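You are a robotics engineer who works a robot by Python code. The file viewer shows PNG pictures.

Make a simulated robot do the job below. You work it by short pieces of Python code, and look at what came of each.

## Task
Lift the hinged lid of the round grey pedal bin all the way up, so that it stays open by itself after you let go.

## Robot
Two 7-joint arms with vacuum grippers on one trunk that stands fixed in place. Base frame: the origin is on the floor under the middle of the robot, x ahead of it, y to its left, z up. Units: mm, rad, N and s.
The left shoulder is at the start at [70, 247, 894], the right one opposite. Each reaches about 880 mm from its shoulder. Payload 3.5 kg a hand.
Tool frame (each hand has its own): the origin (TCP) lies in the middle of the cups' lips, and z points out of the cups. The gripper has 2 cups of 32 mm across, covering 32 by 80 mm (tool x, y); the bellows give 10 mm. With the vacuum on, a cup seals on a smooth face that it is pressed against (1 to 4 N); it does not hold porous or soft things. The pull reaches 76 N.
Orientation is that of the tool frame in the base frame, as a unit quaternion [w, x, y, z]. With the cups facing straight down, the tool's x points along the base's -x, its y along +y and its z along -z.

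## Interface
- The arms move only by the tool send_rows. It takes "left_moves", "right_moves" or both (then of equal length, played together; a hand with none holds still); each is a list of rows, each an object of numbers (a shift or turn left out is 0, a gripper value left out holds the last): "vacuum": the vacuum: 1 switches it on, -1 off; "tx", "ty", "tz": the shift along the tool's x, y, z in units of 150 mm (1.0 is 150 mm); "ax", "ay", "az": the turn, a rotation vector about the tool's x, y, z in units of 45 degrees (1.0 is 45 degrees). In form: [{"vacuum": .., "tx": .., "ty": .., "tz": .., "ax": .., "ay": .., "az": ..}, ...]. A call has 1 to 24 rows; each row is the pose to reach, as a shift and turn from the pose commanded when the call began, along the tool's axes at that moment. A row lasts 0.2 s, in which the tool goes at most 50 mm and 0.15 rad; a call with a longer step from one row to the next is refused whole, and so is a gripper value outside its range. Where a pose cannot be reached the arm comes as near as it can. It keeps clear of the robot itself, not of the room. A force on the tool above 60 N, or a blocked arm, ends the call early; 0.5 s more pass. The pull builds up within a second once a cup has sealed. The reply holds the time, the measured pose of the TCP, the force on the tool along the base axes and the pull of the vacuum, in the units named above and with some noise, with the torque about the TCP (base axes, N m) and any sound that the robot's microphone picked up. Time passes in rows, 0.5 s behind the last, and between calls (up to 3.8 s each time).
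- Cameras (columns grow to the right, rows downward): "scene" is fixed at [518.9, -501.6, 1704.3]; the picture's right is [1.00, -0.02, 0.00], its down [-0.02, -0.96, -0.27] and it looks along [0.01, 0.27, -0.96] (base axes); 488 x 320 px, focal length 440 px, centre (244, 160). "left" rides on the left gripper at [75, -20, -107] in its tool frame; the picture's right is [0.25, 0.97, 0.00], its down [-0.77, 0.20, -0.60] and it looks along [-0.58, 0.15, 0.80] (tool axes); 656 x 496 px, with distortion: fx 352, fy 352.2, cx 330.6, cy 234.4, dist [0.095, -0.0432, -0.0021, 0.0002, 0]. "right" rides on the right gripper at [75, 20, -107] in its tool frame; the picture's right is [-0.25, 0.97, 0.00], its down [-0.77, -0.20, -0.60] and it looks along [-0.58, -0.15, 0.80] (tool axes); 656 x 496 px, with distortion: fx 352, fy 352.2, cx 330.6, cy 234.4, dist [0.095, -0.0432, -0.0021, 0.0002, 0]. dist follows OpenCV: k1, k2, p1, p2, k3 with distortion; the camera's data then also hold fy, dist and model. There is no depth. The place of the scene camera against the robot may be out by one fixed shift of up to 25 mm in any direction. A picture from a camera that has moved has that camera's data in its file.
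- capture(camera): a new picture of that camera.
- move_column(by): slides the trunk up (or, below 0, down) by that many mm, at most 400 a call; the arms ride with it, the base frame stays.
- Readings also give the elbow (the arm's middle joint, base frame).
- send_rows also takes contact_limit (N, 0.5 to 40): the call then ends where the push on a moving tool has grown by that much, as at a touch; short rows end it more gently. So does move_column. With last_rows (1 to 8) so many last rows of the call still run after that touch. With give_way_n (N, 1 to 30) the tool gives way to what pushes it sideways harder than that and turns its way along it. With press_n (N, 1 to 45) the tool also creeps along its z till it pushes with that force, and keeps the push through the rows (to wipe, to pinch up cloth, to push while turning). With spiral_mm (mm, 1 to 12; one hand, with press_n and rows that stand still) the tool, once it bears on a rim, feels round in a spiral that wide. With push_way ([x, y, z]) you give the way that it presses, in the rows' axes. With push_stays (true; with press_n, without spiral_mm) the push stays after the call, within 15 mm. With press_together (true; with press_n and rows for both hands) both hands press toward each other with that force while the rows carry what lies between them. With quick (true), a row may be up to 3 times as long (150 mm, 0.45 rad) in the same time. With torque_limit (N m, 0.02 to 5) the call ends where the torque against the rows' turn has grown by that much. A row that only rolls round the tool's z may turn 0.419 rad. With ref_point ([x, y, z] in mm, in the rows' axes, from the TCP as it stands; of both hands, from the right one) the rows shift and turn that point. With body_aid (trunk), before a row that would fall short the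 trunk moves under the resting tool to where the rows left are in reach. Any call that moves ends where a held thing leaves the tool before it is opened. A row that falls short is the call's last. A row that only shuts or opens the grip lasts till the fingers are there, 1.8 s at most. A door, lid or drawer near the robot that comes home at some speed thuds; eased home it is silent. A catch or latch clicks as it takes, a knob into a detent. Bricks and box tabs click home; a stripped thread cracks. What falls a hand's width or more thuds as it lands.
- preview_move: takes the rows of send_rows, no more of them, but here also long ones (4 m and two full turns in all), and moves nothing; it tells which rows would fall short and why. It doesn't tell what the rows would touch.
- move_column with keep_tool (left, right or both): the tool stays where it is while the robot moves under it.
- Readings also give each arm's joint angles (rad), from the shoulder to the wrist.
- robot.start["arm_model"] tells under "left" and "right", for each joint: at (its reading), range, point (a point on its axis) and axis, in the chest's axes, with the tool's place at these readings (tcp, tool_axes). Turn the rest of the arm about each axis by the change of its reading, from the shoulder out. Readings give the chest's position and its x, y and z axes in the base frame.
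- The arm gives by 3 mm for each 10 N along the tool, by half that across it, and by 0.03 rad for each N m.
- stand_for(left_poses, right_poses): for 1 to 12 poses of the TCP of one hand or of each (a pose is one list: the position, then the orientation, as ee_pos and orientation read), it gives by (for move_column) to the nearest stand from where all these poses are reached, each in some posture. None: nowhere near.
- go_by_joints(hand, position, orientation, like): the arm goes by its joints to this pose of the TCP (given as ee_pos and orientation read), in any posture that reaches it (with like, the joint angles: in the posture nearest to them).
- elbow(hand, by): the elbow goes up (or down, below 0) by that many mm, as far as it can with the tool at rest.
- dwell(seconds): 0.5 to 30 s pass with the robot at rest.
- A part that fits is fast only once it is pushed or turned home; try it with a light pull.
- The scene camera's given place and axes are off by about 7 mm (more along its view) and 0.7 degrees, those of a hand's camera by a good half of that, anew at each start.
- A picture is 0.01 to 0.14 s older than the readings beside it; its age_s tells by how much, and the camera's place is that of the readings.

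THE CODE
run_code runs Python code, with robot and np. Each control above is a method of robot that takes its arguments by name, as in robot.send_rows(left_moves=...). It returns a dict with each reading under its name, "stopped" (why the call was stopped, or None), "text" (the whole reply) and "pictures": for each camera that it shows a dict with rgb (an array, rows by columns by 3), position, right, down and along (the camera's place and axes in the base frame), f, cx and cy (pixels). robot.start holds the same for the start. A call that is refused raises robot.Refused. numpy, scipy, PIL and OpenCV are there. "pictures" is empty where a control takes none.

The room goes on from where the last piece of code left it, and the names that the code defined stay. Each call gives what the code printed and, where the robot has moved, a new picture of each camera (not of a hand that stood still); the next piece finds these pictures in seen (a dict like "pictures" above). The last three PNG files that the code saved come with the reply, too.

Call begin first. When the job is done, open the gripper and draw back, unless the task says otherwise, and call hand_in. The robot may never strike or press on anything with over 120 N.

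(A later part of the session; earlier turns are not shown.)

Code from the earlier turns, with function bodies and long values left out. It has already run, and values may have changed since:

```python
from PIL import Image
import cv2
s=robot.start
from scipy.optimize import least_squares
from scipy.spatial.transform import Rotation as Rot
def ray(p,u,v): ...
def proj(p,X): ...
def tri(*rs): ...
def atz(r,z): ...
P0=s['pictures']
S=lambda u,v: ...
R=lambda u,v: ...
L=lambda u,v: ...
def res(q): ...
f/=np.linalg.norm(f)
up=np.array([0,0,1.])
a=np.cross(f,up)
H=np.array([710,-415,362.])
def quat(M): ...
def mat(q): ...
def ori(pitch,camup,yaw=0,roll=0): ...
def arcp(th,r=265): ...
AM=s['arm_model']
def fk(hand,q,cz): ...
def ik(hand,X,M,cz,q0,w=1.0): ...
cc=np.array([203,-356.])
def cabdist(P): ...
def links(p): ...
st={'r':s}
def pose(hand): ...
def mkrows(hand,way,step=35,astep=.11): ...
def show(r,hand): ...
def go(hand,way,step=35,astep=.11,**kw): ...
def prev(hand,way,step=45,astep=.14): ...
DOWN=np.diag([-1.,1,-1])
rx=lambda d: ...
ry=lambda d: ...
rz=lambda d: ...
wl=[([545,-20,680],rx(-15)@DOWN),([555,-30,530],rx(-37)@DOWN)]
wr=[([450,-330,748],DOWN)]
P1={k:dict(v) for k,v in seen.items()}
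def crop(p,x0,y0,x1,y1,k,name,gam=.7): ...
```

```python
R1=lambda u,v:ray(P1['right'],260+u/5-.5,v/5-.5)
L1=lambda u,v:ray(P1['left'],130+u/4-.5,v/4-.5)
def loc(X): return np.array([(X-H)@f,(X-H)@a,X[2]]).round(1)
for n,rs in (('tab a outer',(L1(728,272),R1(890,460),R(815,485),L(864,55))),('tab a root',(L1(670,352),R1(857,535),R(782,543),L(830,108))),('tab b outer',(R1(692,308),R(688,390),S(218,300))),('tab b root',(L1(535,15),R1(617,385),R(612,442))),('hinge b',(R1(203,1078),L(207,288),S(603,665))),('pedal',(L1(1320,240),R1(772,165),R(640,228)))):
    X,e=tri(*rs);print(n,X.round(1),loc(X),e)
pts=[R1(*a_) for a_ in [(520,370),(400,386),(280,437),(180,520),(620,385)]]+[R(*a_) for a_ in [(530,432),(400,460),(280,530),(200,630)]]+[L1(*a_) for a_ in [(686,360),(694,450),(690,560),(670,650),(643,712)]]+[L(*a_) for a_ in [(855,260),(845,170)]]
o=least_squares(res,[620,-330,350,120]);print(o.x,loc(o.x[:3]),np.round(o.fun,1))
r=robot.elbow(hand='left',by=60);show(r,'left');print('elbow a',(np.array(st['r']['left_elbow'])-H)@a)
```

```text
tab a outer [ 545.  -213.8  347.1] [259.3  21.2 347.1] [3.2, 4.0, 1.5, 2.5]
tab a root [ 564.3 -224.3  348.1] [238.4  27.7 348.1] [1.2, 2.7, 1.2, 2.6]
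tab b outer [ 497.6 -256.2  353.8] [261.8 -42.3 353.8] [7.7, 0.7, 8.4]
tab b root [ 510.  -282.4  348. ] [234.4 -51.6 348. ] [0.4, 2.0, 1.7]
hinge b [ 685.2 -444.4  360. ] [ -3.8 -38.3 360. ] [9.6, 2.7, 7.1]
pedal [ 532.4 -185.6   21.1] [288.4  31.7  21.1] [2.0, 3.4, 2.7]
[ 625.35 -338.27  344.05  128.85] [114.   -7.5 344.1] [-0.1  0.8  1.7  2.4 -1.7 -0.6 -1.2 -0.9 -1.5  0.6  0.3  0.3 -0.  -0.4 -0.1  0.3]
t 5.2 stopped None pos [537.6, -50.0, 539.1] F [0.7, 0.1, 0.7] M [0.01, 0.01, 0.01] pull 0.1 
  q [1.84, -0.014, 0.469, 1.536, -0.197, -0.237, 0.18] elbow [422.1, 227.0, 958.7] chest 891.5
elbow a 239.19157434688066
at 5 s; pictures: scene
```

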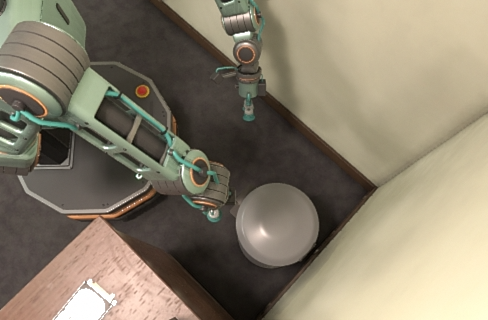

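```python
for z in (340,350,360):
    print(z,[loc(atz(r_,z)) for r_ in (L(207,288),L(362,445),R1(203,1078))])
C=np.array([625.3,-338.3,346.])
f=rz(2.0)@np.array([-0.695,0.719,0]);f/=np.linalg.norm(f);a=np.cross(f,up)
H=C-130*f
print(f,a,H)
def lidp(th,r,s_=0,h=0):
    t=np.radians(th);return H+r*(f*np.cos(t)+up*np.sin(t))+s_*a+h*(up*np.cos(t)-f*np.sin(t))
def toolfor(th,r,s_,pitch,yaw):
    M=ori(pitch,0,yaw)
    # the cup on the +a side, its top lip point
    sy=np.sign(M[:,1]@a)
    return lidp(th,r,s_)-M@np.array([-16,24*sy,0]),M
rg=np.array(AM['right']['range'])
for cz in (800,850,890):
  for p0,y0 in ((5,22),(10,22),(10,15)):
    q=np.array([1.13,0.05,0.22,1.35,-0.5,1.9,-0.7]);print('cz',cz,p0,y0)
    for th,r_,s_,pi,ya in [(-4,300,-20,p0,y0),(-3,260,-20,p0,y0),(15,255,-15,p0,y0),(35,250,0,p0,y0),(55,245,15,0,10),(75,230,24,-15,0),(90,230,24,0,0),(100,230,24,10,0)]:
        X,M=toolfor(th,r_,s_,pi,ya);q,e=ik('right',X,M,cz,q,1.5);p,_=fk('right',q,cz)
        print('  ',th,X.round(),'e',round(e,1),q,'cab',round(cabdist(links(p)).min()),'elb',p[3].round())
```

```text
])]
360 [array([ -2.6, -35.7, 360. ]), array([ -0.7,  31.7, 360. ]), array([ -7.8, -47.1, 360. ])]
[-0.72  0.69  0.  ] [ 0.69  0.72 -0.  ] [ 718.86 -428.56  346.  ]
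cz 800 5 22
   -4 [ 479. -257.  309.] e 0.0 [ 1.15  0.12  0.2   1.54 -0.56  1.96 -0.64] cab 93 elb [ 382. -284.  627.]
   -3 [ 508. -284.  316.] e 0.0 [ 1.19  0.18  0.19  1.52 -0.57  1.87 -0.64] cab 84 elb [ 386. -304.  641.]
   15 [ 521. -290.  396.] e 0.0 [ 1.42  0.19  0.13  1.79 -0.57  1.92 -0.64] cab 85 elb [ 413. -310.  718.]
   35 [ 561. -308.  473.] e 0.0 [ 1.65  0.27  0.13  1.92 -0.58  1.81 -0.71] cab 85 elb [ 416. -339.  797.]
   55 [ 615. -340.  531.] e 0.0 [ 1.66  0.48  0.41  1.8  -0.58  1.82 -1.02] cab 62 elb [ 393. -402.  802.]
   75 [ 679. -390.  553.] e 0.0 [ 1.54  0.46  0.5   1.4  -0.53  1.84 -1.06] cab 53 elb [ 397. -390.  764.]
   90 [ 719. -429.  560.] e 0.0 [ 1.45  0.69  0.96  1.39 -0.35  1.5  -1.23] cab 18 elb [ 358. -453.  748.]
   100 [ 746. -454.  557.] e 0.0 [ 1.3   0.76  1.38  1.31 -0.08  1.31 -1.28] cab -3 elb [ 339. -470.  720.]
cz 800 10 22
   -4 [ 478. -256.  309.] e 0.0 [ 1.18  0.16  0.23  1.61 -0.57  1.89 -0.67] cab 87 elb [ 386. -296.  638.]
   -3 [ 507. -284.  317.] e 0.0 [ 1.23  0.22  0.22  1.59 -0.58  1.8  -0.68] cab 78 elb [ 389. -317.  653.]
   15 [ 520. -290.  396.] e 0.0 [ 1.45  0.24  0.17  1.84 -0.58  1.84 -0.69] cab 79 elb [ 412. -326.  729.]
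   35 [ 560. -308.  474.] e 0.0 [ 1.68  0.36  0.19  1.96 -0.58  1.73 -0.79] cab 78 elb [ 408. -365.  805.]
   55 [ 615. -340.  531.] e 0.0 [ 1.66  0.49  0.41  1.81 -0.57  1.82 -1.02] cab 61 elb [ 393. -402.  802.]
   75 [ 679. -390.  553.] e 0.0 [ 1.55  0.46  0.5   1.4  -0.52  1.84 -1.06] cab 53 elb [ 396. -391.  765.]
   90 [ 719. -429.  560.] e 0.0 [ 1.45  0.69  0.96  1.39 -0.34  1.5  -1.23] cab 18 elb [ 358. -453.  748.]
   100 [ 746. -454.  557.] e 0.0 [ 1.3   0.76  1.38  1.31 -0.08  1.31 -1.27] cab -3 elb [ 339. -470.  720.]
cz 800 10 15
   -4 [ 476. -255.  309.] e 0.0 [ 1.14  0.21  0.36  1.58 -0.58  1.94 -0.77] cab 79 elb [ 377. -309.  626.]
   -3 [ 504. -282.  317.] e 0.0 [ 1.18  0.27  0.37  1.56 -0.59  1.85 -0.79] cab 69 elb [ 380. -332.  640.]
   15 [ 517. -288.  396.] e 0.0 [ 1.4   0.32  0.33  1.81 -0.58  1.9  -0.8 ] cab 66 elb [ 403. -348.  713.]
   35 [ 557. -306.  474.] e 0.0 [ 1.6   0.44  0.37  1.94 -0.58  1.81 -0.93] cab 59 elb [ 398. -390.  781.]
   55 [ 615. -340.  531.] e 0.0 [ 1.66  0.49  0.42  1.81 -0.56  1.81 -1.01] cab 61 elb [ 392. -403.  802.]
   75 [ 679. -390.  553.] e 0.0 [ 1.55  0.46  0.5   1.4  -0.51  1.84 -1.05] cab 53 elb [ 396. -391.  765.]
   90 [ 719. -429.  560.] e 0.0 [ 1.45  0.69  0.96  1.39 -0.33  1.5  -1.22] cab 18 elb [ 358. -453.  748.]
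   100 [ 746. -454.  557.] e 0.0 [ 1.31  0.76  1.38  1.31 -0.07  1.31 -1.26] cab -3 elb [ 339. -470.  721.]
cz 850 5 22
   -4 [ 479. -257.  309.] e 0.0 [ 1.    0.13  0.25  1.32 -0.54  1.86 -0.66] cab 89 elb [ 353. -285.  633.]
   -3 [ 508. -284.  316.] e 0.0 [ 1.04  0.18  0.25  1.3  -0.55  1.78 -0.66] cab 80 elb [ 359. -304.  645.]
   15 [ 521. -290.  396.] e 0.0 [ 1.28  0.19  0.17  1.61 -0.56  1.87 -0.64] cab 89 elb [ 398. -311.  721.]
   35 [ 561. -308.  473.] e 0.0 [ 1.51  0.26  0.16  1.78 -0.57  1.8  -0.69] cab 103 elb [ 414. -335.  799.]
   55 [ 615. -340.  531.] e 0.0 [ 1.54  0.45  0.43  1.68 -0.55  1.8  -0.95] cab 89 elb [ 396. -390.  811.]
   75 [ 679. -390.  553.] e 0.0 [ 1.41  0.42  0.54  1.26 -0.48  1.8  -0.99] cab 74 elb [ 394. -379.  770.]
   90 [ 719. -429.  560.] e 0.0 [ 1.36  0.62  0.94  1.27 -0.32  1.48 -1.12] cab 48 elb [ 364. -435.  770.]
   100 [ 746. -454.  557.] e 0.0 [ 1.27  0.69  1.28  1.2  -0.09  1.27 -1.16] cab 25 elb [ 348. -451.  754.]
cz 850 10 22
   -4 [ 478. -256.  309.] e 0.0 [ 1.04  0.17  0.28  1.39 -0.55  1.8  -0.68] cab 84 elb [ 359. -297.  644.]
   -3 [ 507. -284.  317.] e 0.0 [ 1.08  0.22  0.29  1.37 -0.56  1.72 -0.69] cab 74 elb [ 364. -317.  657.]
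   15 [ 520. -290.  396.] e 0.0 [ 1.31  0.24  0.21  1.67 -0.57  1.8  -0.68] cab 85 elb [ 399. -326.  733.]
   35 [ 560. -308.  474.] e 0.0 [ 1.54  0.33  0.22  1.83 -0.56  1.72 -0.75] cab 99 elb [ 409. -357.  809.]
   55 [ 615. -340.  531.] e 0.0 [ 1.54  0.45  0.43  1.68 -0.54  1.8  -0.95] cab 89 elb [ 396. -391.  811.]
   75 [ 679. -390.  553.] e 0.0 [ 1.41  0.42  0.55  1.26 -0.47  1.8  -0.99] cab 74 elb [ 393. -379.  770.]
   90 [ 719. -429.  560.] e 0.0 [ 1.36  0.62  0.94  1.27 -0.31  1.48 -1.12] cab 49 elb [ 365. -435.  770.]
   100 [ 746. -454.  557.] e 0.0 [ 1.27  0.69  1.28  1.2  -0.08  1.27 -1.15] cab 25 elb [ 348. -451.  755.]
cz 850 10 15
   -4 [ 476. -255.  309.] e 0.0 [ 0.99  0.2   0.43  1.36 -0.55  1.84 -0.76] cab 78 elb [ 350. -306.  634.]
   -3 [ 504. -282.  317.] e 0.0 [ 1.03  0.26  0.44  1.35 -0.55  1.76 -0.78] cab 68 elb [ 354. -327.  646.]
   15 [ 517. -288.  396.] e 0.0 [ 1.26  0.31  0.37  1.65 -0.55  1.85 -0.78] cab 71 elb [ 389. -344.  719.]
   35 [ 557. -306.  474.] e 0.0 [ 1.47  0.42  0.4   1.8  -0.54  1.78 -0.87] cab 83 elb [ 397. -380.  789.]
   55 [ 615. -340.  531.] e 0.0 [ 1.54  0.46  0.44  1.68 -0.52  1.8  -0.93] cab 88 elb [ 395. -392.  811.]
   75 [ 679. -390.  553.] e 0.0 [ 1.41  0.43  0.55  1.26 -0.46  1.8  -0.98] cab 74 elb [ 393. -379.  770.]
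   90 [ 719. -429.  560.] e 0.0 [ 1.37  0.62  0.94  1.27 -0.3   1.48 -1.1 ] cab 49 elb [ 365. -435.  771.]
   100 [ 746. -454.  557.] e 0.0 [ 1.27  0.69  1.28  1.2  -0.07  1.27 -1.14] cab 26 elb [ 349. -451.  755.]
cz 890 5 22
   -4 [ 479. -257.  309.] e 0.0 [ 0.87  0.13  0.32  1.11 -0.5   1.76 -0.65] cab 88 elb [ 322. -284.  638.]
   -3 [ 508. -284.  316.] e 0.0 [ 0.9   0.18  0.32  1.09 -0.5   1.68 -0.64] cab 79 elb [ 329. -302.  649.]
   15 [ 521. -290.  396.] e 0.0 [ 1.17  0.2   0.22  1.45 -0.53  1.81 -0.63] cab 95 elb [ 381. -312.  724.]
   35 [ 561. -308.  473.] e 0.0 [ 1.4   0.27  0.2   1.65 -0.54  1.77 -0.67] cab 118 elb [ 406. -335.  801.]
   55 [ 615. -340.  531.] e 0.0 [ 1.43  0.43  0.47  1.57 -0.5   1.77 -0.89] cab 109 elb [ 393. -383.  816.]
   75 [ 679. -390.  553.] e 0.0 [ 1.29  0.39  0.6   1.12 -0.42  1.76 -0.93] cab 91 elb [ 387. -367.  772.]
   90 [ 719. -429.  560.] e 0.0 [ 1.29  0.57  0.94  1.15 -0.27  1.45 -1.03] cab 70 elb [ 367. -417.  784.]
   100 [ 746. -454.  557.] e 0.0 [ 1.23  0.63  1.22  1.09 -0.07  1.23 -1.05] cab 52 elb [ 355. -432.  778.]
cz 890 10 22
   -4 [ 478. -256.  309.] e 0.0 [ 0.91  0.17  0.35  1.2  -0.51  1.71 -0.67] cab 83 elb [ 332. -295.  650.]
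   -3 [ 507. -284.  317.] e 0.0 [ 0.95  0.22  0.36  1.18 -0.51  1.63 -0.67] cab 74 elb [ 338. -313.  662.]
   15 [ 520. -290.  396.] e 0.0 [ 1.2   0.25  0.26  1.52 -0.53  1.74 -0.67] cab 93 elb [ 384. -326.  736.]
   35 [ 560. -308.  474.] e 0.0 [ 1.43  0.33  0.25  1.7  -0.53  1.69 -0.72] cab 117 elb [ 403. -354.  812.]
   55 [ 615. -340.  531.] e 0.0 [ 1.43  0.43  0.47  1.57 -0.49  1.77 -0.89] cab 109 elb [ 393. -383.  816.]
   75 [ 679. -390.  553.] e 0.0 [ 1.29  0.39  0.6   1.12 -0.42  1.76 -0.92] cab 91 elb [ 387. -367.  772.]
   90 [ 719. -429.  560.] e 0.0 [ 1.29  0.57  0.93  1.15 -0.27  1.45 -1.02] cab 70 elb [ 367. -417.  784.]
   100 [ 746. -454.  557.] e 0.0 [ 1.23  0.63  1.22  1.09 -0.07  1.23 -1.05] cab 53 elb [ 355. -432.  778.]
cz 890 10 15
   -4 [ 476. -255.  309.] e 0.0 [ 0.87  0.19  0.49  1.17 -0.5   1.74 -0.74] cab 78 elb [ 322. -300.  641.]
   -3 [ 504. -282.  317.] e 0.0 [ 0.9   0.24  0.51  1.15 -0.49  1.66 -0.74] cab 68 elb [ 328. -318.  652.]
   15 [ 517. -288.  396.] e 0.0 [ 1.15  0.3   0.43  1.5  -0.5   1.79 -0.75] cab 80 elb [ 373. -340.  723.]
   35 [ 557. -306.  474.] e 0.0 [ 1.36  0.4   0.43  1.68 -0.49  1.75 -0.82] cab 100 elb [ 391. -374.  794.]
   55 [ 615. -340.  531.] e 0.0 [ 1.43  0.43  0.48  1.57 -0.47  1.77 -0.87] cab 108 elb [ 393. -384.  816.]
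   75 [ 679. -390.  553.] e 0.0 [ 1.29  0.39  0.6   1.12 -0.4   1.76 -0.91] cab 91 elb [ 387. -367.  773.]
   90 [ 719. -429.  560.] e 0.0 [ 1.29  0.56  0.93  1.15 -0.25  1.45 -1.01] cab 71 elb [ 368. -417.  785.]
   100 [ 746. -454.  557.] e 0.0 [ 1.24  0.62  1.21  1.09 -0.06  1.23 -1.04] cab 54 elb [ 356. -432.  779.]
at 5 s; pictures: none, as the robot has not moved
```

```python
def loc(X): return np.array([(X-H)@f,(X-H)@a,X[2]]).round(1)
for z in (700,730,760,790):
    print(z,'right',[loc(atz(ray(P0['right'],*uv),z)) for uv in [(68,2),(50,200),(25,400)]],'scene',[loc(atz(ray(P1['scene'],*uv),z)) for uv in [(99,218),(145,267),(192,318)]])
print('floor',[loc(atz(ray(P1['right'],*uv),0)) for uv in [(195,88),(220,2)]],[loc(atz(ray(P0['right'],*uv),0)) for uv in [(245,105),(285,2)]],loc(atz(ray(P1['scene'],232,318),0)))
print('cc',loc(np.r_[cc,750]))
X1,M1=toolfor(-4,320,-20,8,22)
Mmid=ori(50,0,35)
way=[([470,-280,600],Mmid),(X1+[0,0,110],M1)]
print(X1)
prev('right',way)
```

```text
700 right [array([ 255.3, -344.2,  700. ]), array([ 160.6, -343.5,  700. ]), array([ -56.4, -343.4,  700. ])] scene [array([ 435.9, -309. ,  700. ]), array([ 279.7, -313.5,  700. ]), array([ 128. , -319.2,  700. ])]
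730 right [array([ 266.5, -329.7,  730. ]), array([ 190.1, -329.2,  730. ]), array([  14.9, -329.1,  730. ])] scene [array([ 425.7, -305.5,  730. ]), array([ 274.1, -309.9,  730. ]), array([ 127. , -315.4,  730. ])]
760 right [array([ 277.8, -315.3,  760. ]), array([ 219.6, -314.9,  760. ]), array([  86.1, -314.8,  760. ])] scene [array([ 415.4, -302. ,  760. ]), array([ 268.6, -306.2,  760. ]), array([ 125.9, -311.6,  760. ])]
790 right [array([ 289. , -300.9,  790. ]), array([ 249. , -300.6,  790. ]), array([ 157.4, -300.5,  790. ])] scene [array([ 405.2, -298.5,  790. ]), array([ 263. , -302.6,  790. ]), array([ 124.9, -307.8,  790. ])]
floor [array([ -27.7, -315.8,    0. ]), array([ 153.9, -315.8,    0. ])] [array([ -18.2, -313.4,    0. ]), array([ 207.9, -313.4,    0. ])] [  44.5 -309.3    0. ]
cc [ 421.6 -305.9  750. ]
[ 464.19 -242.74  307.83]
right hand would fall short: row 9, 10, 11, 12 (row 9: joint 2, 5 at its end (1 is at the shoulder); short by 11.0 mm and 0.052 rad; another posture of the arm reaches the last pose; with body_aid the robot looks for a place from which the rows are in reach)
at 5 s; pictures: scene
```

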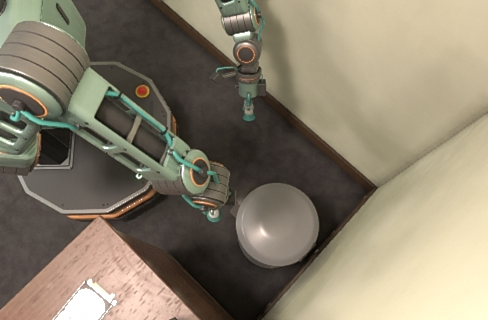

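```python
def cabdist(P):
    d=np.c_[(P-H)@f-425,(P-H)@a+305,P[:,2]-770]
    return np.where((d<0).all(1),d.max(1),np.linalg.norm(np.maximum(d,0),axis=1))
q0=np.array(st['r']['right_joint angles'])
Xs,Ms=np.array([490,-265,480.]),ori(20,0,32)
qs,e=ik('right',Xs,Ms,892,np.array([1.4,0.1,0.1,1.7,-0.4,1.7,-0.5]));print(qs,e)
pl,_=fk('left',st['r']['left_joint angles'],892)
for u in np.linspace(0,1,9):
    p,_=fk('right',q0+(qs-q0)*u,892)
    dl=np.linalg.norm(links(p)[:,None]-links(pl)[None],axis=2).min()
    print(p[-1].round(),p[3].round(),round(cabdist(links(p)).min()),round(dl))
prev('right',[([470,-290,650],ori(70,0,42)),(Xs,Ms)])
```

```text
[ 1.53  0.18  0.09  1.99 -0.43  1.7  -0.5 ] 0.0017788252804409564
[ 452. -338.  741.] [ 265. -247. 1193.] 185 360
[ 490. -318.  687.] [ 306. -255. 1162.] 208 309
[ 519. -296.  639.] [ 341. -262. 1126.] 208 265
[ 539. -274.  597.] [ 371. -270. 1086.] 206 230
[ 549. -256.  561.] [ 394. -278. 1041.] 198 207
[ 550. -245.  533.] [ 411. -285.  995.] 189 195
[ 541. -243.  510.] [ 421. -293.  946.] 175 195
[ 522. -250.  492.] [ 424. -300.  896.] 157 205
[ 490. -265.  480.] [ 420. -308.  847.] 137 228
every row is in reach
at 5 s; pictures: scene
```

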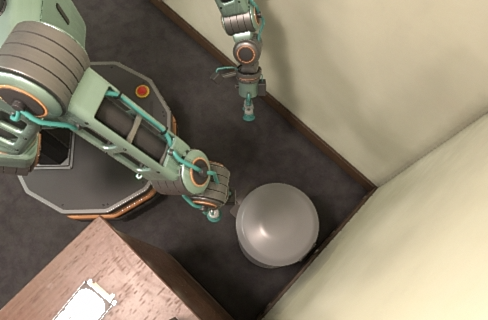

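```python
r=robot.go_by_joints(hand='right',position=list(map(float,Xs)),orientation=quat(Ms),like=list(map(float,qs)));show(r,'right')
def clr():
    r=st['r'];p,_=fk('right',r['right_joint angles'],r['chest position'][2]);pl,_=fk('left',r['left_joint angles'],r['chest position'][2])
    print('cab',round(cabdist(links(p)).min()),'arms',round(np.linalg.norm(links(p)[:,None]-links(pl)[None],axis=2).min()),'left a max',round(((links(pl)-H)@a).max()),'tcp',loc(pose('right')[0]))
clr()
```

```text
t 8.3 stopped None pos [489.1, -265.2, 479.2] F [-0.3, 0.1, 0.0] M [0.01, -0.03, 0.01] pull 0.0 
  q [1.527, 0.201, 0.126, 1.993, -0.358, 1.693, -0.466] elbow [416.6, -313.3, 848.9] chest 894.4
cab 137 arms 228 left a max 266 tcp [278.8 -42.  479.2]
at 8 s; pictures: scene, right
```

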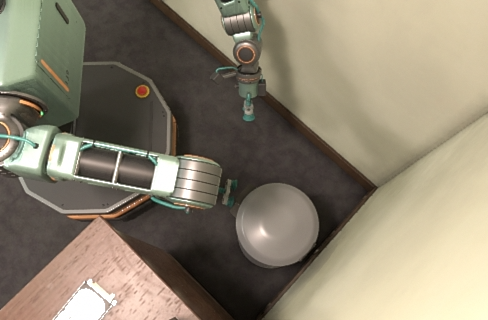

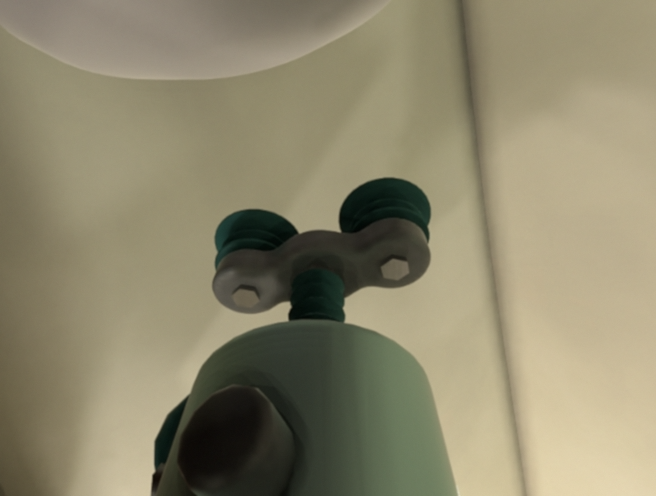

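```python
wl=[([490,-45,540],ry(20)@rx(-37)@DOWN)]
prev('left',wl);go('left',wl)
Xa,Ma=toolfor(0,315,-18,8,22)
w=[(Xa+[0,0,70],Ma),(Xa+[0,0,-14],Ma)]
prev('right',w)
go('right',w[:1],step=25,astep=.08);clr()
```

```text
every row is in reach
t 9.6 stopped None pos [491.2, -45.0, 540.2] F [0.3, -0.2, 0.2] M [-0.01, 0.01, -0.03] pull 0.0 
  q [1.778, 0.038, 0.522, 1.496, -0.201, -0.536, 0.344] elbow [424.6, 246.0, 941.9] chest 894.4
every row is in reach
t 10.8 stopped None pos [470.1, -243.1, 400.6] F [0.0, -0.1, -0.2] M [-0.02, -0.01, -0.04] pull 0.1 
  q [1.145, 0.154, 0.291, 1.585, -0.415, 1.939, -0.578] elbow [380.6, -290.7, 724.8] chest 895.4
cab 97 arms 234 left a max 281 tcp [307.8 -39.2 400.6]
at 11 s; pictures: scene, right, left
```

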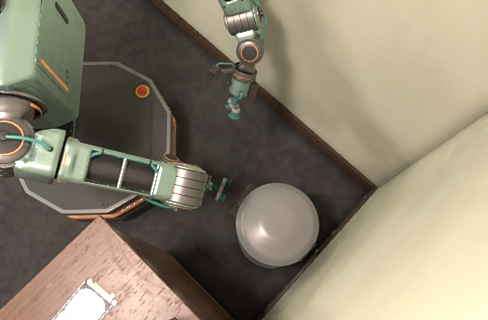

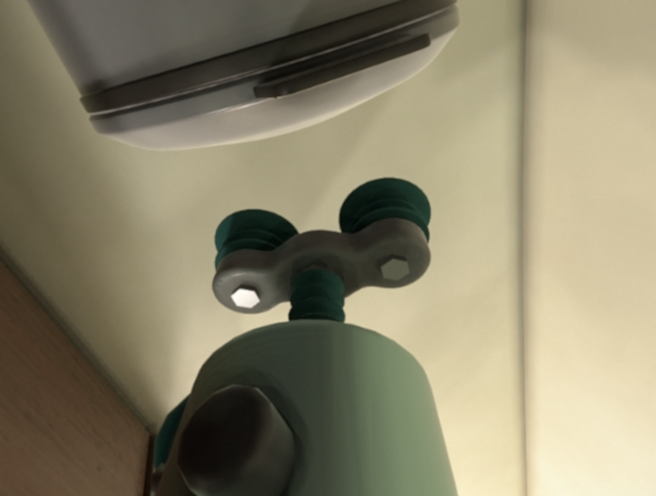

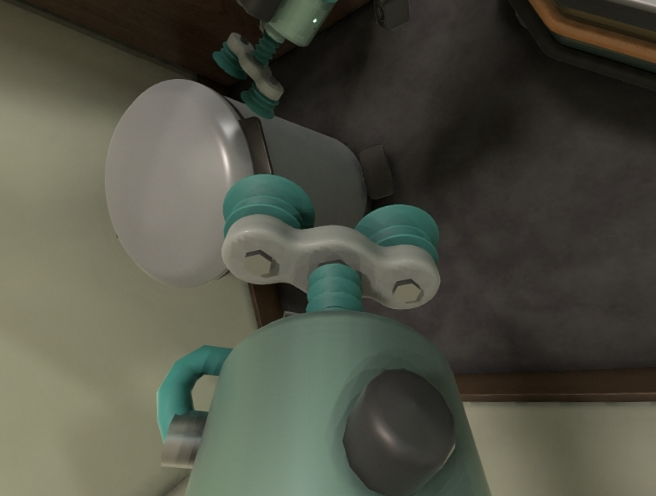

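```python
P2={k:dict(v) for k,v in seen.items()}
crop(P2['right'],220,0,480,130,5,'a.png')
go('right',[(Xa+[0,0,-16],Ma)],step=20,astep=.08);clr()
P3={k:robot.capture(camera=k)['pictures'][k] for k in('right','left')}
crop(P3['right'],180,120,480,330,4,'b.png')
crop(P3['left'],180,20,380,200,5,'c.png')
```

```text
t 12.3 stopped None pos [467.7, -244.7, 316.3] F [0.4, -0.1, -0.9] M [0.01, -0.02, 0.04] pull 0.1 
  q [0.899, 0.138, 0.361, 1.201, -0.393, 1.768, -0.571] elbow [327.1, -283.5, 651.3] chest 895.4
cab 85 arms 273 left a max 281 tcp [308.4 -42.1 316.3]
at 12 s; pictures: scene, right, a.png, b.png, c.png
```

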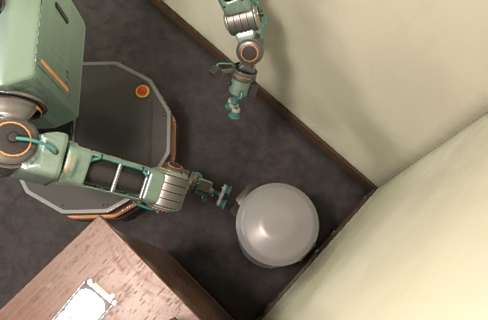

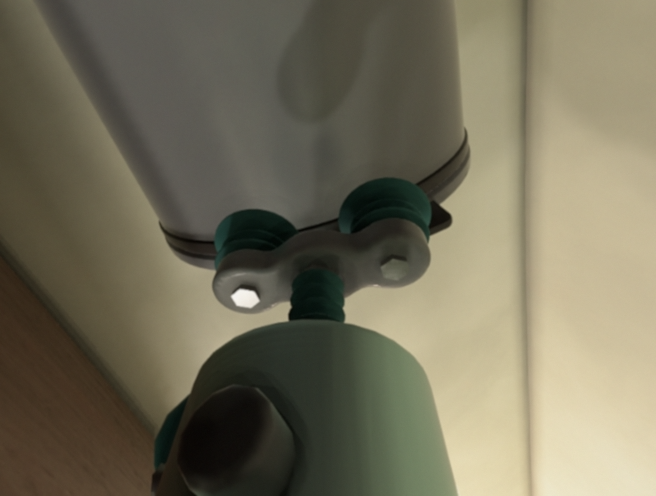

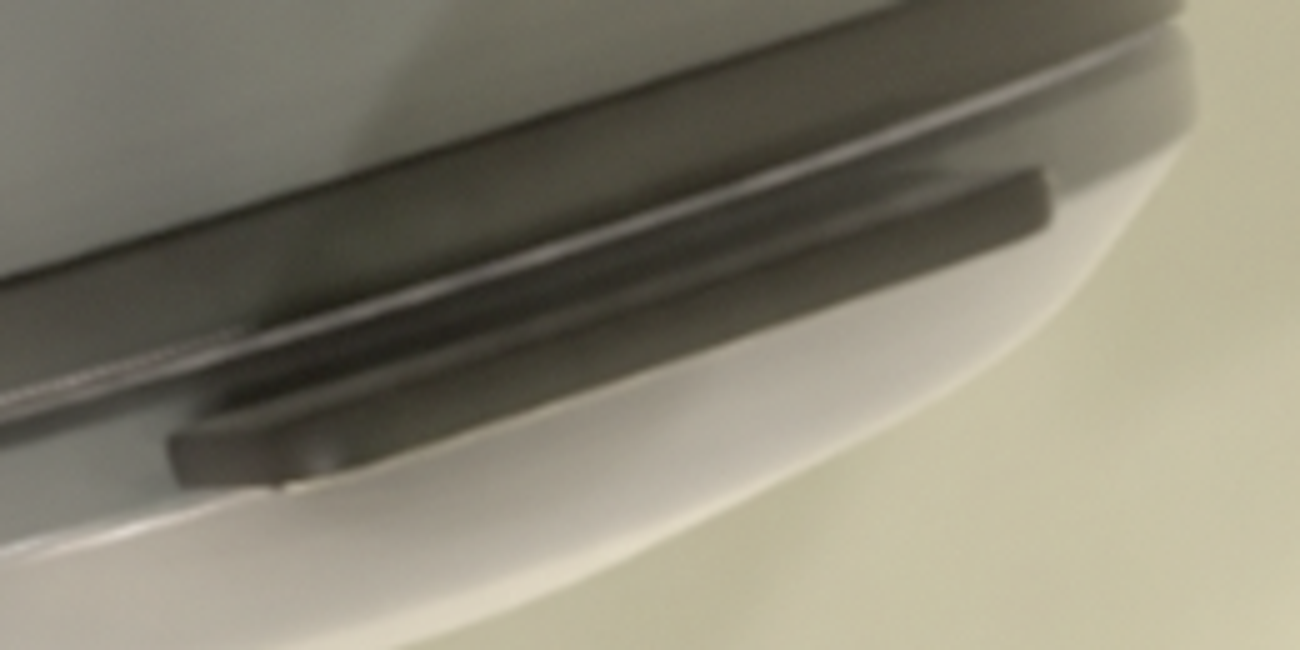

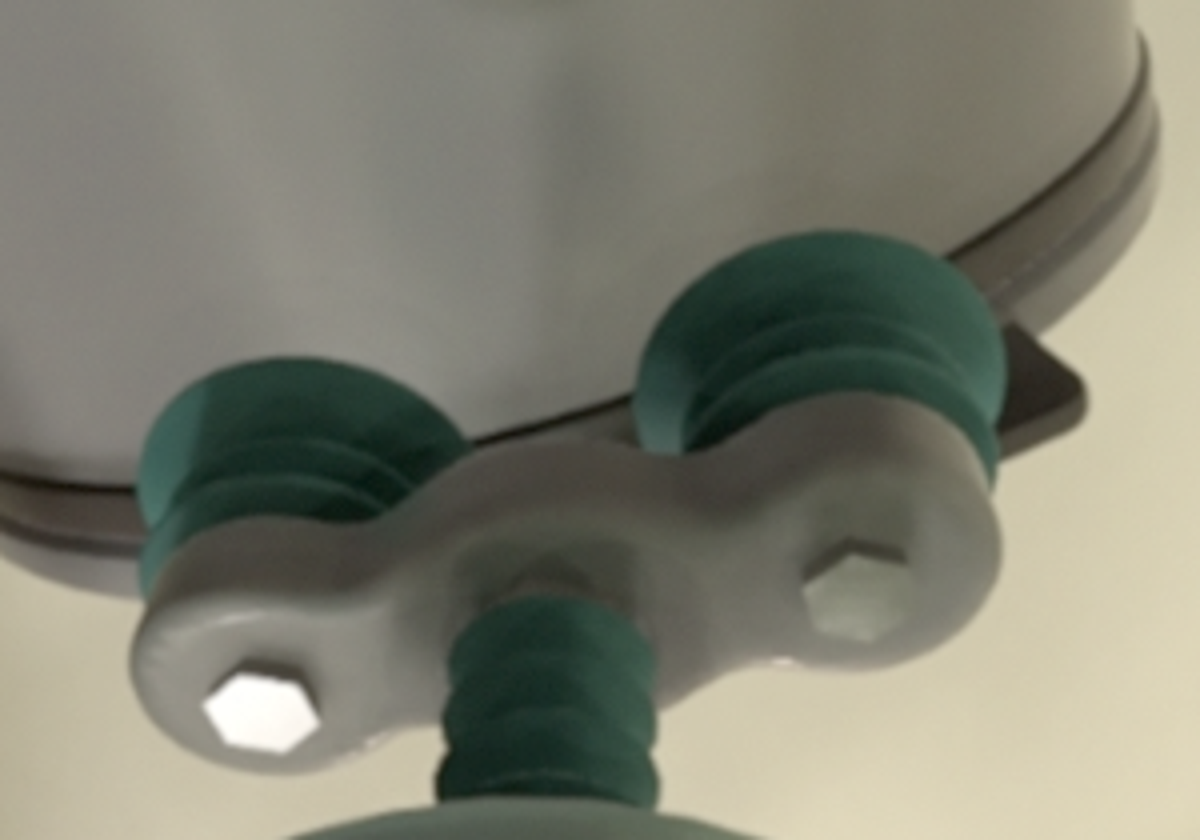

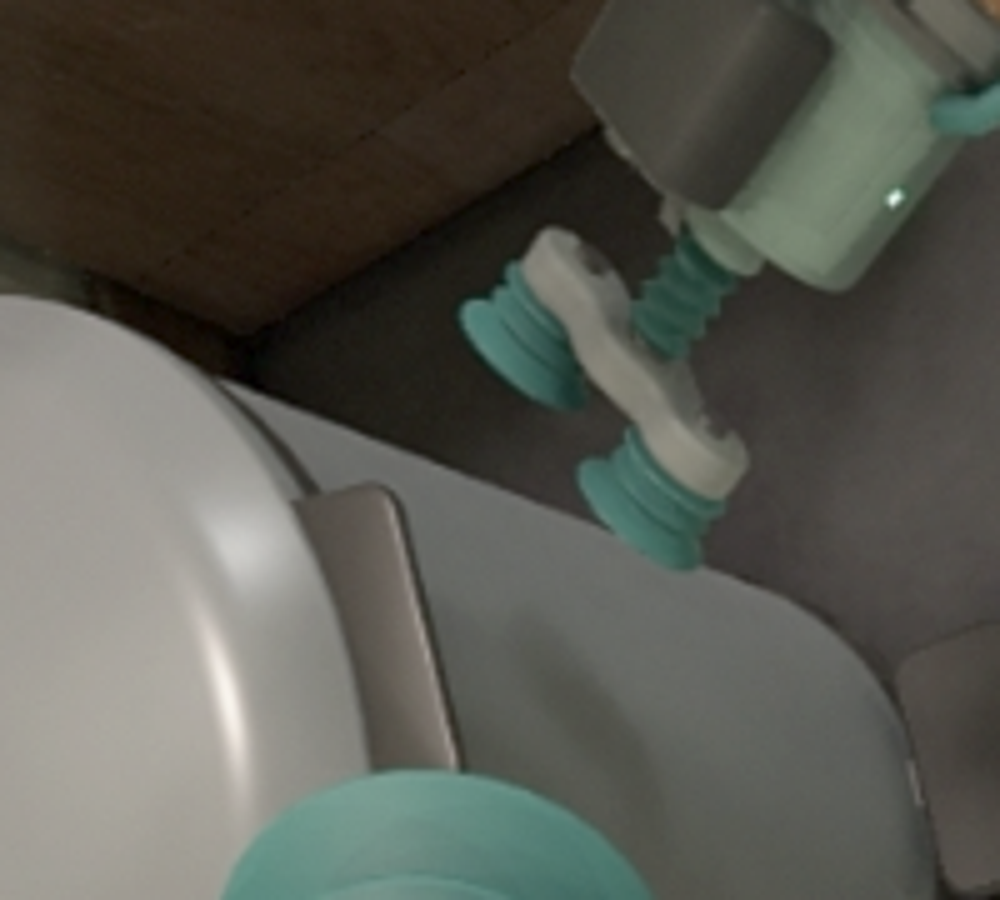

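```python
R2=lambda u,v:ray(P2['right'],220+u/5-.5,v/5-.5)
R3=lambda u,v:ray(P3['right'],180+u/4-.5,120+v/4-.5)
L3=lambda u,v:ray(P3['left'],180+u/5-.5,20+v/5-.5)
for n,rs in (('a outer bottom',(R2(1042,168),R3(1083,385),L1(733,275))),('a outer bottom RR',(R2(1042,168),R3(1083,385))),('b root top',(R2(178,487),L3(293,500),L1(535,15),R1(617,385))),('b outer top',(R2(305,485),L3(385,487),R1(692,308))),('a root',(R3(1015,320),L1(675,355)))):
    X,e=tri(*rs);print(n,loc(X),e)
X,M=pose('right')
for y in(24,-24):
    c=X+M@[-16,y,0];print(y,loc(c),'from axis',np.linalg.norm((c-C)[:2]).round(1),proj(P3['left'],c)-[180,20],(proj(P3['left'],c)-[180,20])*5)
# overlay
def overlay(p,th,name,box=None,k=2):
    im=(255*(p['rgb']/255.)**.7).astype(np.uint8);im=cv2.resize(im,None,fx=k,fy=k,interpolation=cv2.INTER_CUBIC)
    ph=np.linspace(0,2*np.pi,90)
    pts=[lidp(th,130+128*np.cos(u),128*np.sin(u),-2) for u in ph]+[lidp(th,278,y,2) for y in np.linspace(-39,39,14)]
    for u,v in proj(p,np.array(pts)):
        if abs(u)<2000 and abs(v)<2000: cv2.circle(im,(int((u+.5)*k),int((v+.5)*k)),1,(255,0,0),-1)
    Image.fromarray(im).save(name)
overlay(P2['right'],0,'a.png');overlay(P3['left'],0,'b.png');overlay(P3['right'],0,'c.png')
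```

```text
a outer bottom [277.5  29.8 351.2] [1.2, 3.1, 4.3]
a outer bottom RR [277.9  27.4 352. ] [1.0, 1.0]
b root top [253.  -40.9 352.5] [4.9, 2.5, 3.7, 2.3]
b outer top [276.6 -35.2 354. ] [3.6, 4.5, 1.8]
a root [253.3  36.5 351.2] [4.2, 4.2]
24 [315.3 -19.1 332.3] from axis 186.3 [[117.94  98.49]] [[589.72 492.44]]
-24 [297.3 -63.5 332. ] from axis 179.0 [[94.24 65.19]] [[471.21 325.93]]
at 12 s; pictures: a.png, b.png, c.png
```

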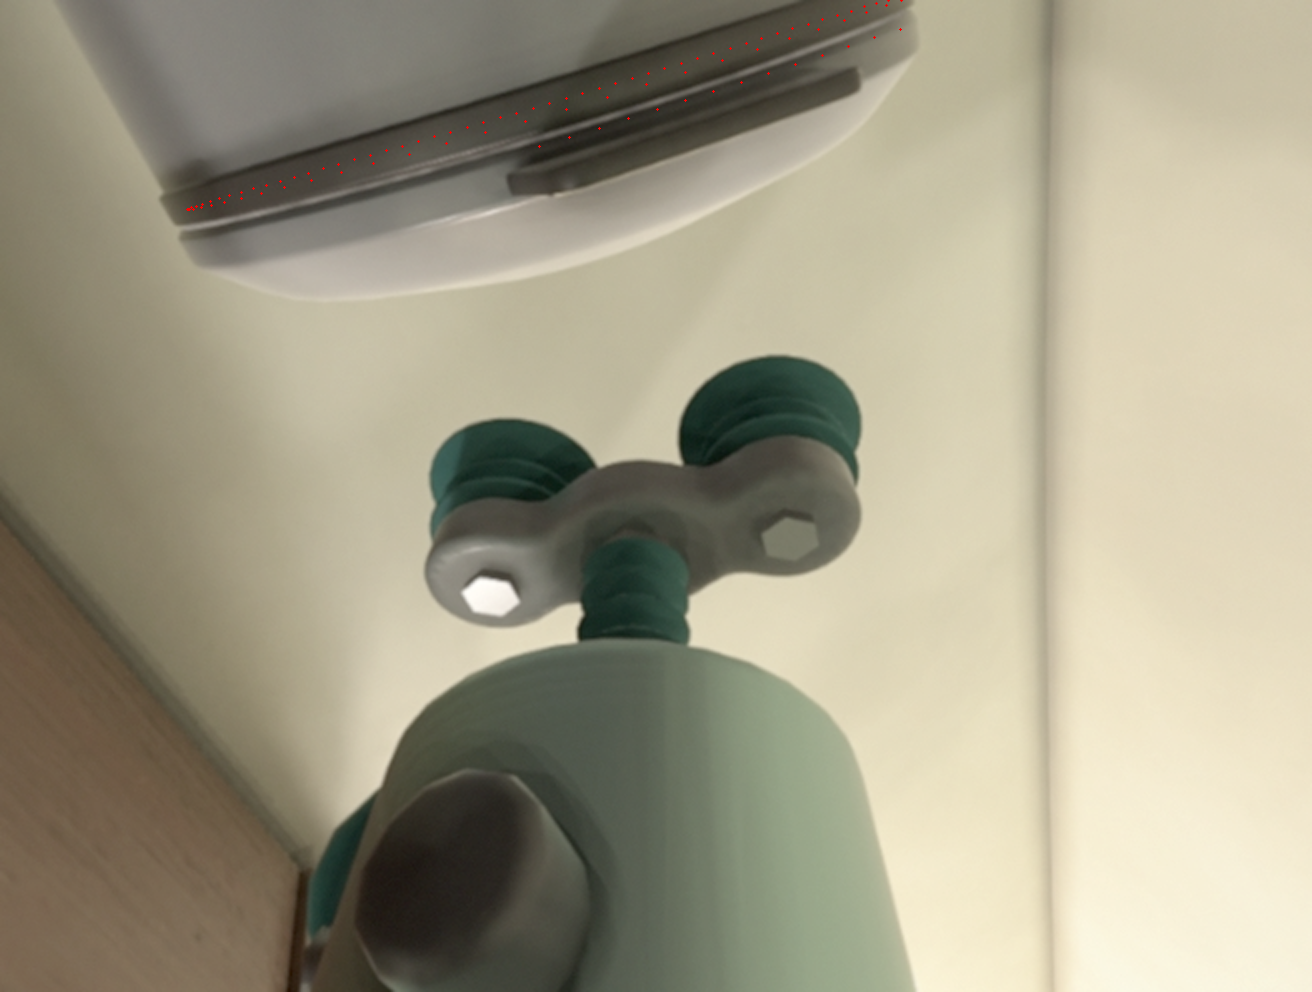

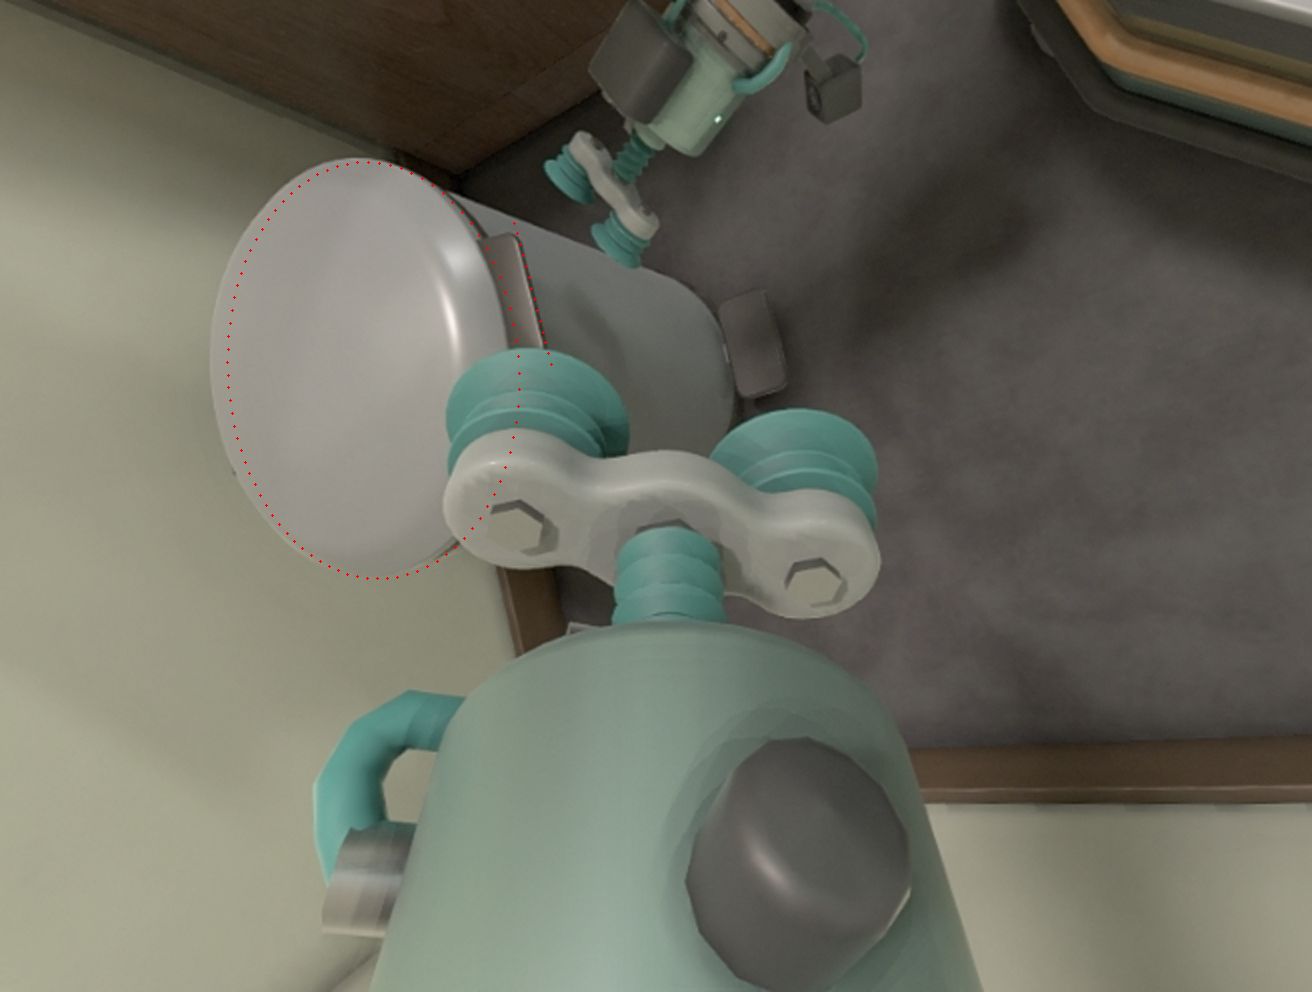

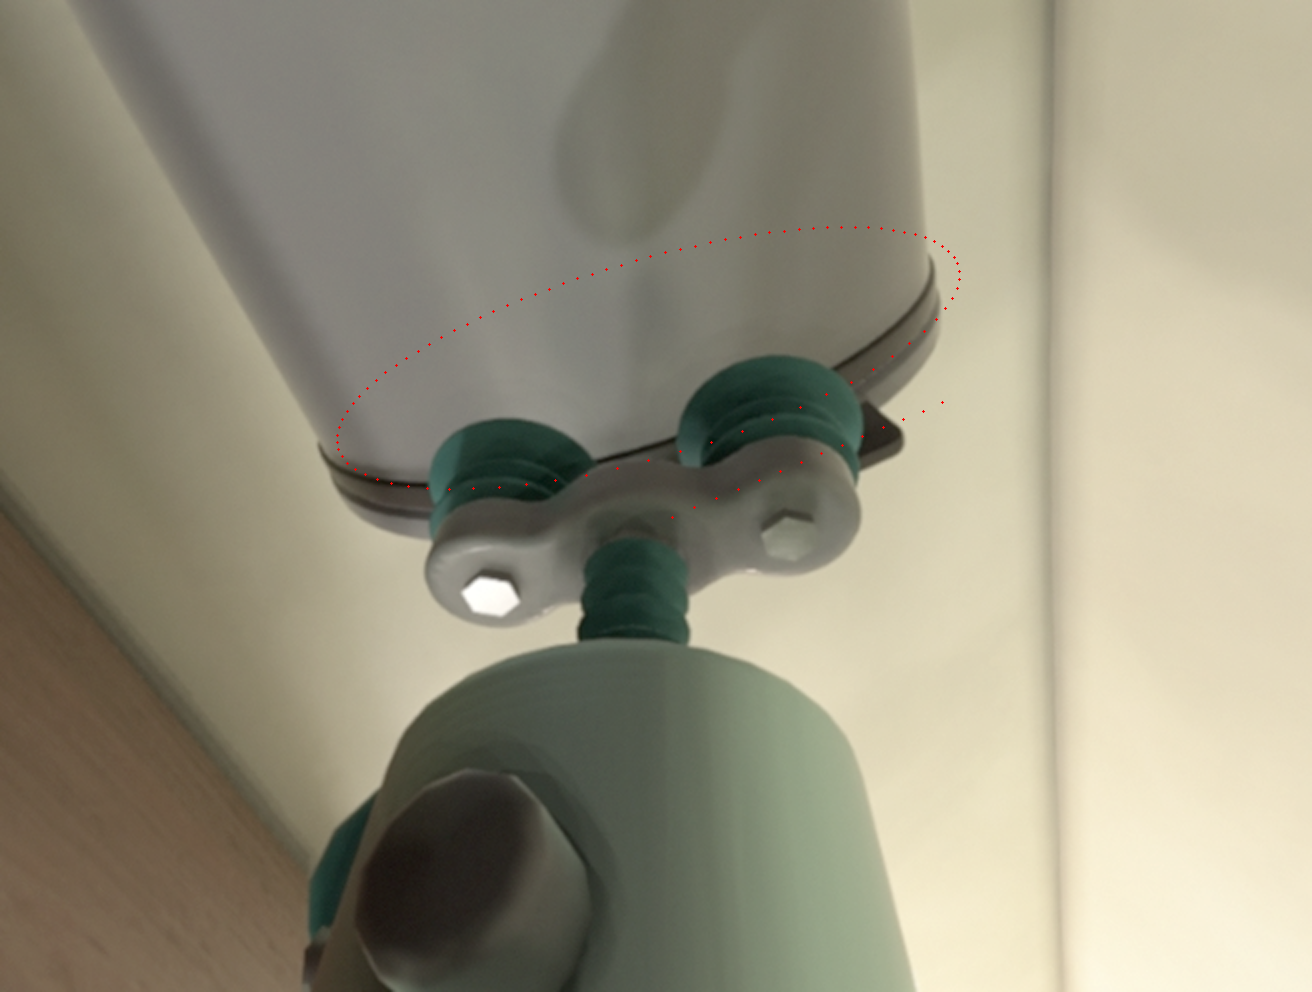

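```python
C=C-4*a;H=C-130*f;H[2]=347
yaw=18;Mh=ori(8,0,yaw)
dr=rz(yaw)@f
def radial(d,z): 
    X=C+dr*d;X[2]=z;return X
go('right',[(radial(160,325),Mh)],step=12,astep=.05);clr()
go('right',[(radial(126,325),Mh)],step=3,contact_limit=2.0);clr()
X,M=pose('right')
for y in(24,-24):
    c=X+M@[-16,y,0];print(y,loc(c),'from axis',np.linalg.norm((c-C)[:2]).round(1))
def snap():
    P={k:robot.capture(camera=k)['pictures'][k] for k in('right','left')};return P
P4=snap()
crop(P4['right'],180,120,480,330,4,'b.png')
crop(P4['left'],180,20,380,200,5,'c.png')
```

```text
t 13.4 stopped None pos [478.8, -271.1, 323.7] F [0.3, -0.1, 0.9] M [0.0, 0.0, 0.01] pull 0.1 
  q [0.918, 0.199, 0.412, 1.218, -0.391, 1.759, -0.59] elbow [332.1, -306.0, 658.1] chest 895.4
cab 79 arms 281 left a max 285 tcp [282.1 -49.4 323.7]
t 16.3 stopped None pos [509.8, -286.3, 324.8] F [-0.5, -0.5, 0.5] M [0.0, -0.05, -0.03] pull 0.0 
  q [0.929, 0.227, 0.447, 1.152, -0.375, 1.667, -0.602] elbow [333.8, -313.1, 660.7] chest 895.4
cab 74 arms 278 left a max 285 tcp [249.2 -38.8 324.8]
24 [254.6 -15.2 340.6] from axis 125.6
-24 [239.6 -60.8 340.7] from axis 125.3
at 16 s; pictures: scene, right, b.png, c.png
```

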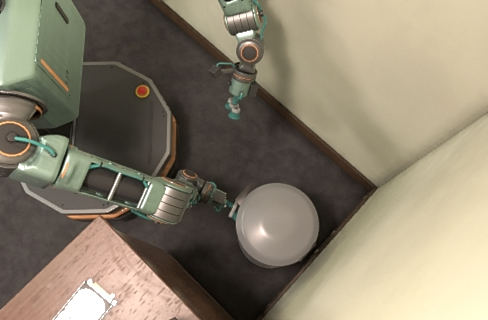

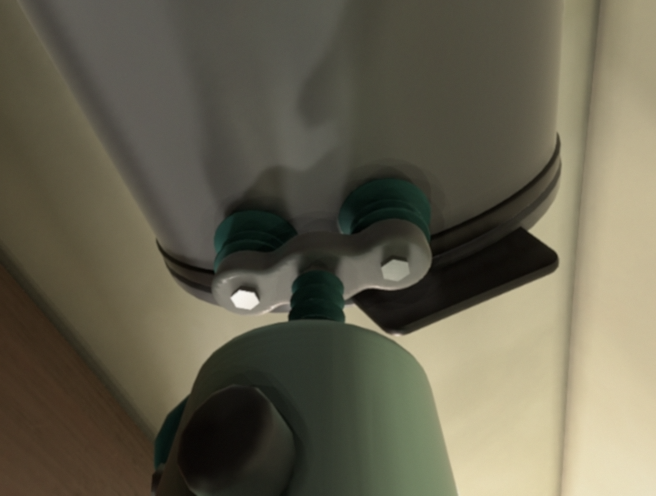

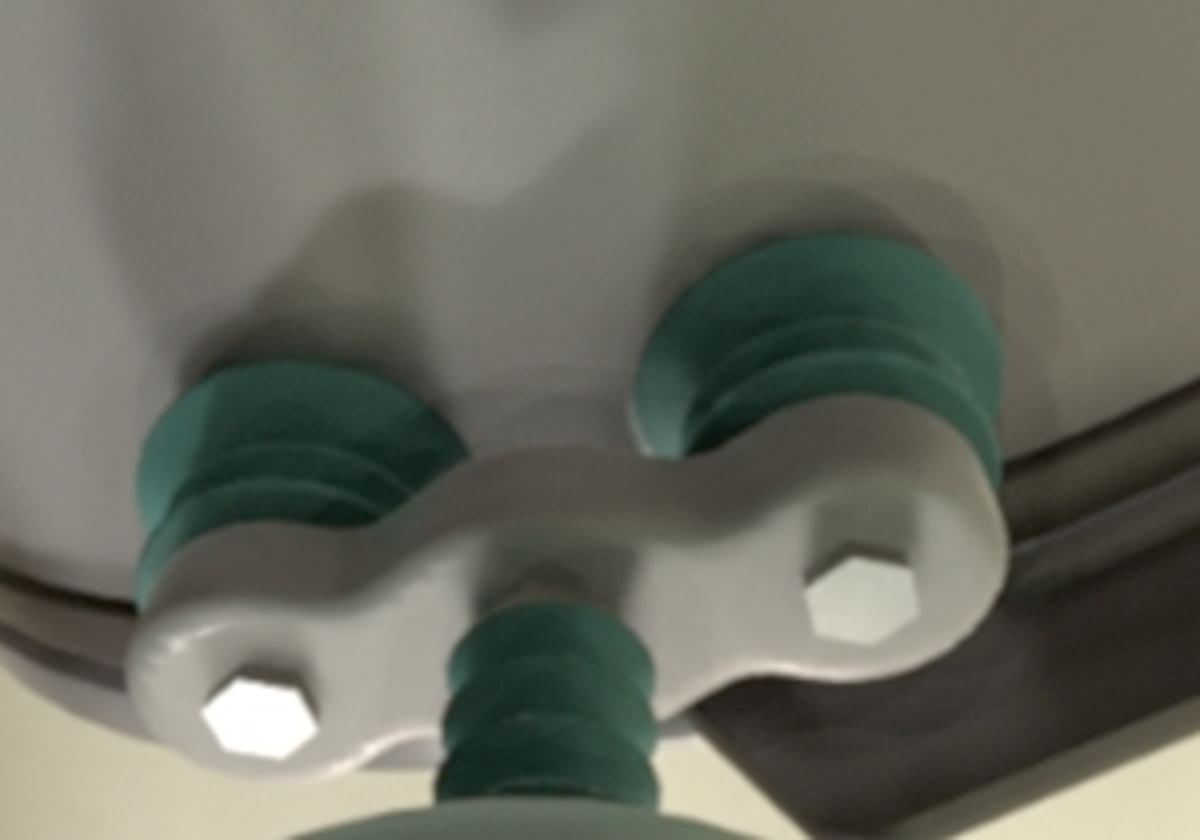

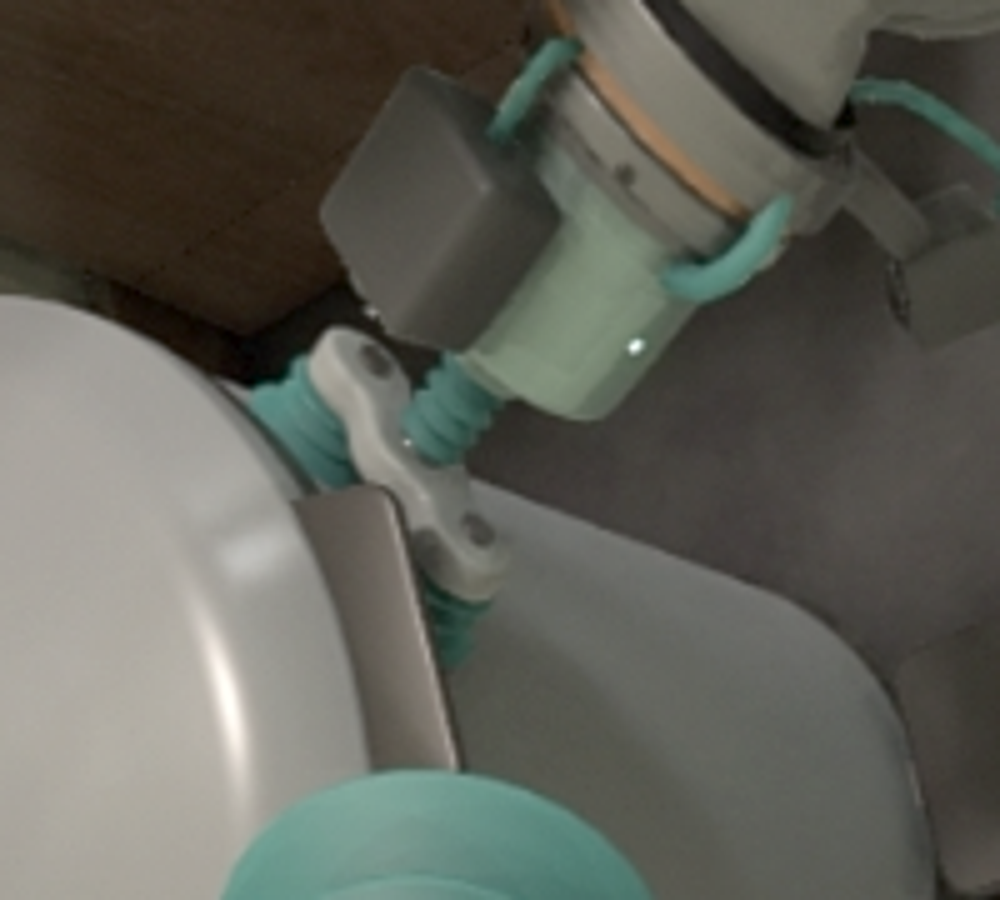

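```python
def tf(th,r,s_,pitch,yaw,h=4):
    M=ori(pitch,0,yaw)
    return lidp(th,r,s_,h)-M@np.array([-16,24,0]),M
print(loc(tf(-2.3,256.5,-11,8,18)[0]))
go('right',[tf(-2.3,257,-11,8,18)]+[tf(t,257,-11,8,18) for t in (0,3,6)],step=4,contact_limit=15);clr()
r=robot.dwell(seconds=1);show(r,'right')
P5=snap()
crop(P5['right'],180,120,600,400,3,'b.png')
crop(P5['left'],160,20,380,220,5,'c.png')
```

```text
[251.2 -34.5 324.9]
t 19.4 stopped None pos [511.6, -282.8, 360.5] F [-1.4, -0.1, -1.4] M [0.02, -0.05, 0.0] pull 0.0 
  q [1.044, 0.251, 0.424, 1.335, -0.382, 1.742, -0.609] elbow [354.2, -323.3, 694.3] chest 895.4
cab 77 arms 259 left a max 285 tcp [250.4 -35.  360.5]
t 20.4 stopped None pos [511.4, -282.7, 360.2] F [-1.2, 0.3, -1.1] M [-0.02, -0.02, 0.01] pull 0.1 
  q [1.042, 0.251, 0.424, 1.335, -0.382, 1.742, -0.609] elbow [357.0, -323.0, 694.5] chest 895.4
at 20 s; pictures: scene, right, b.png, c.png
```

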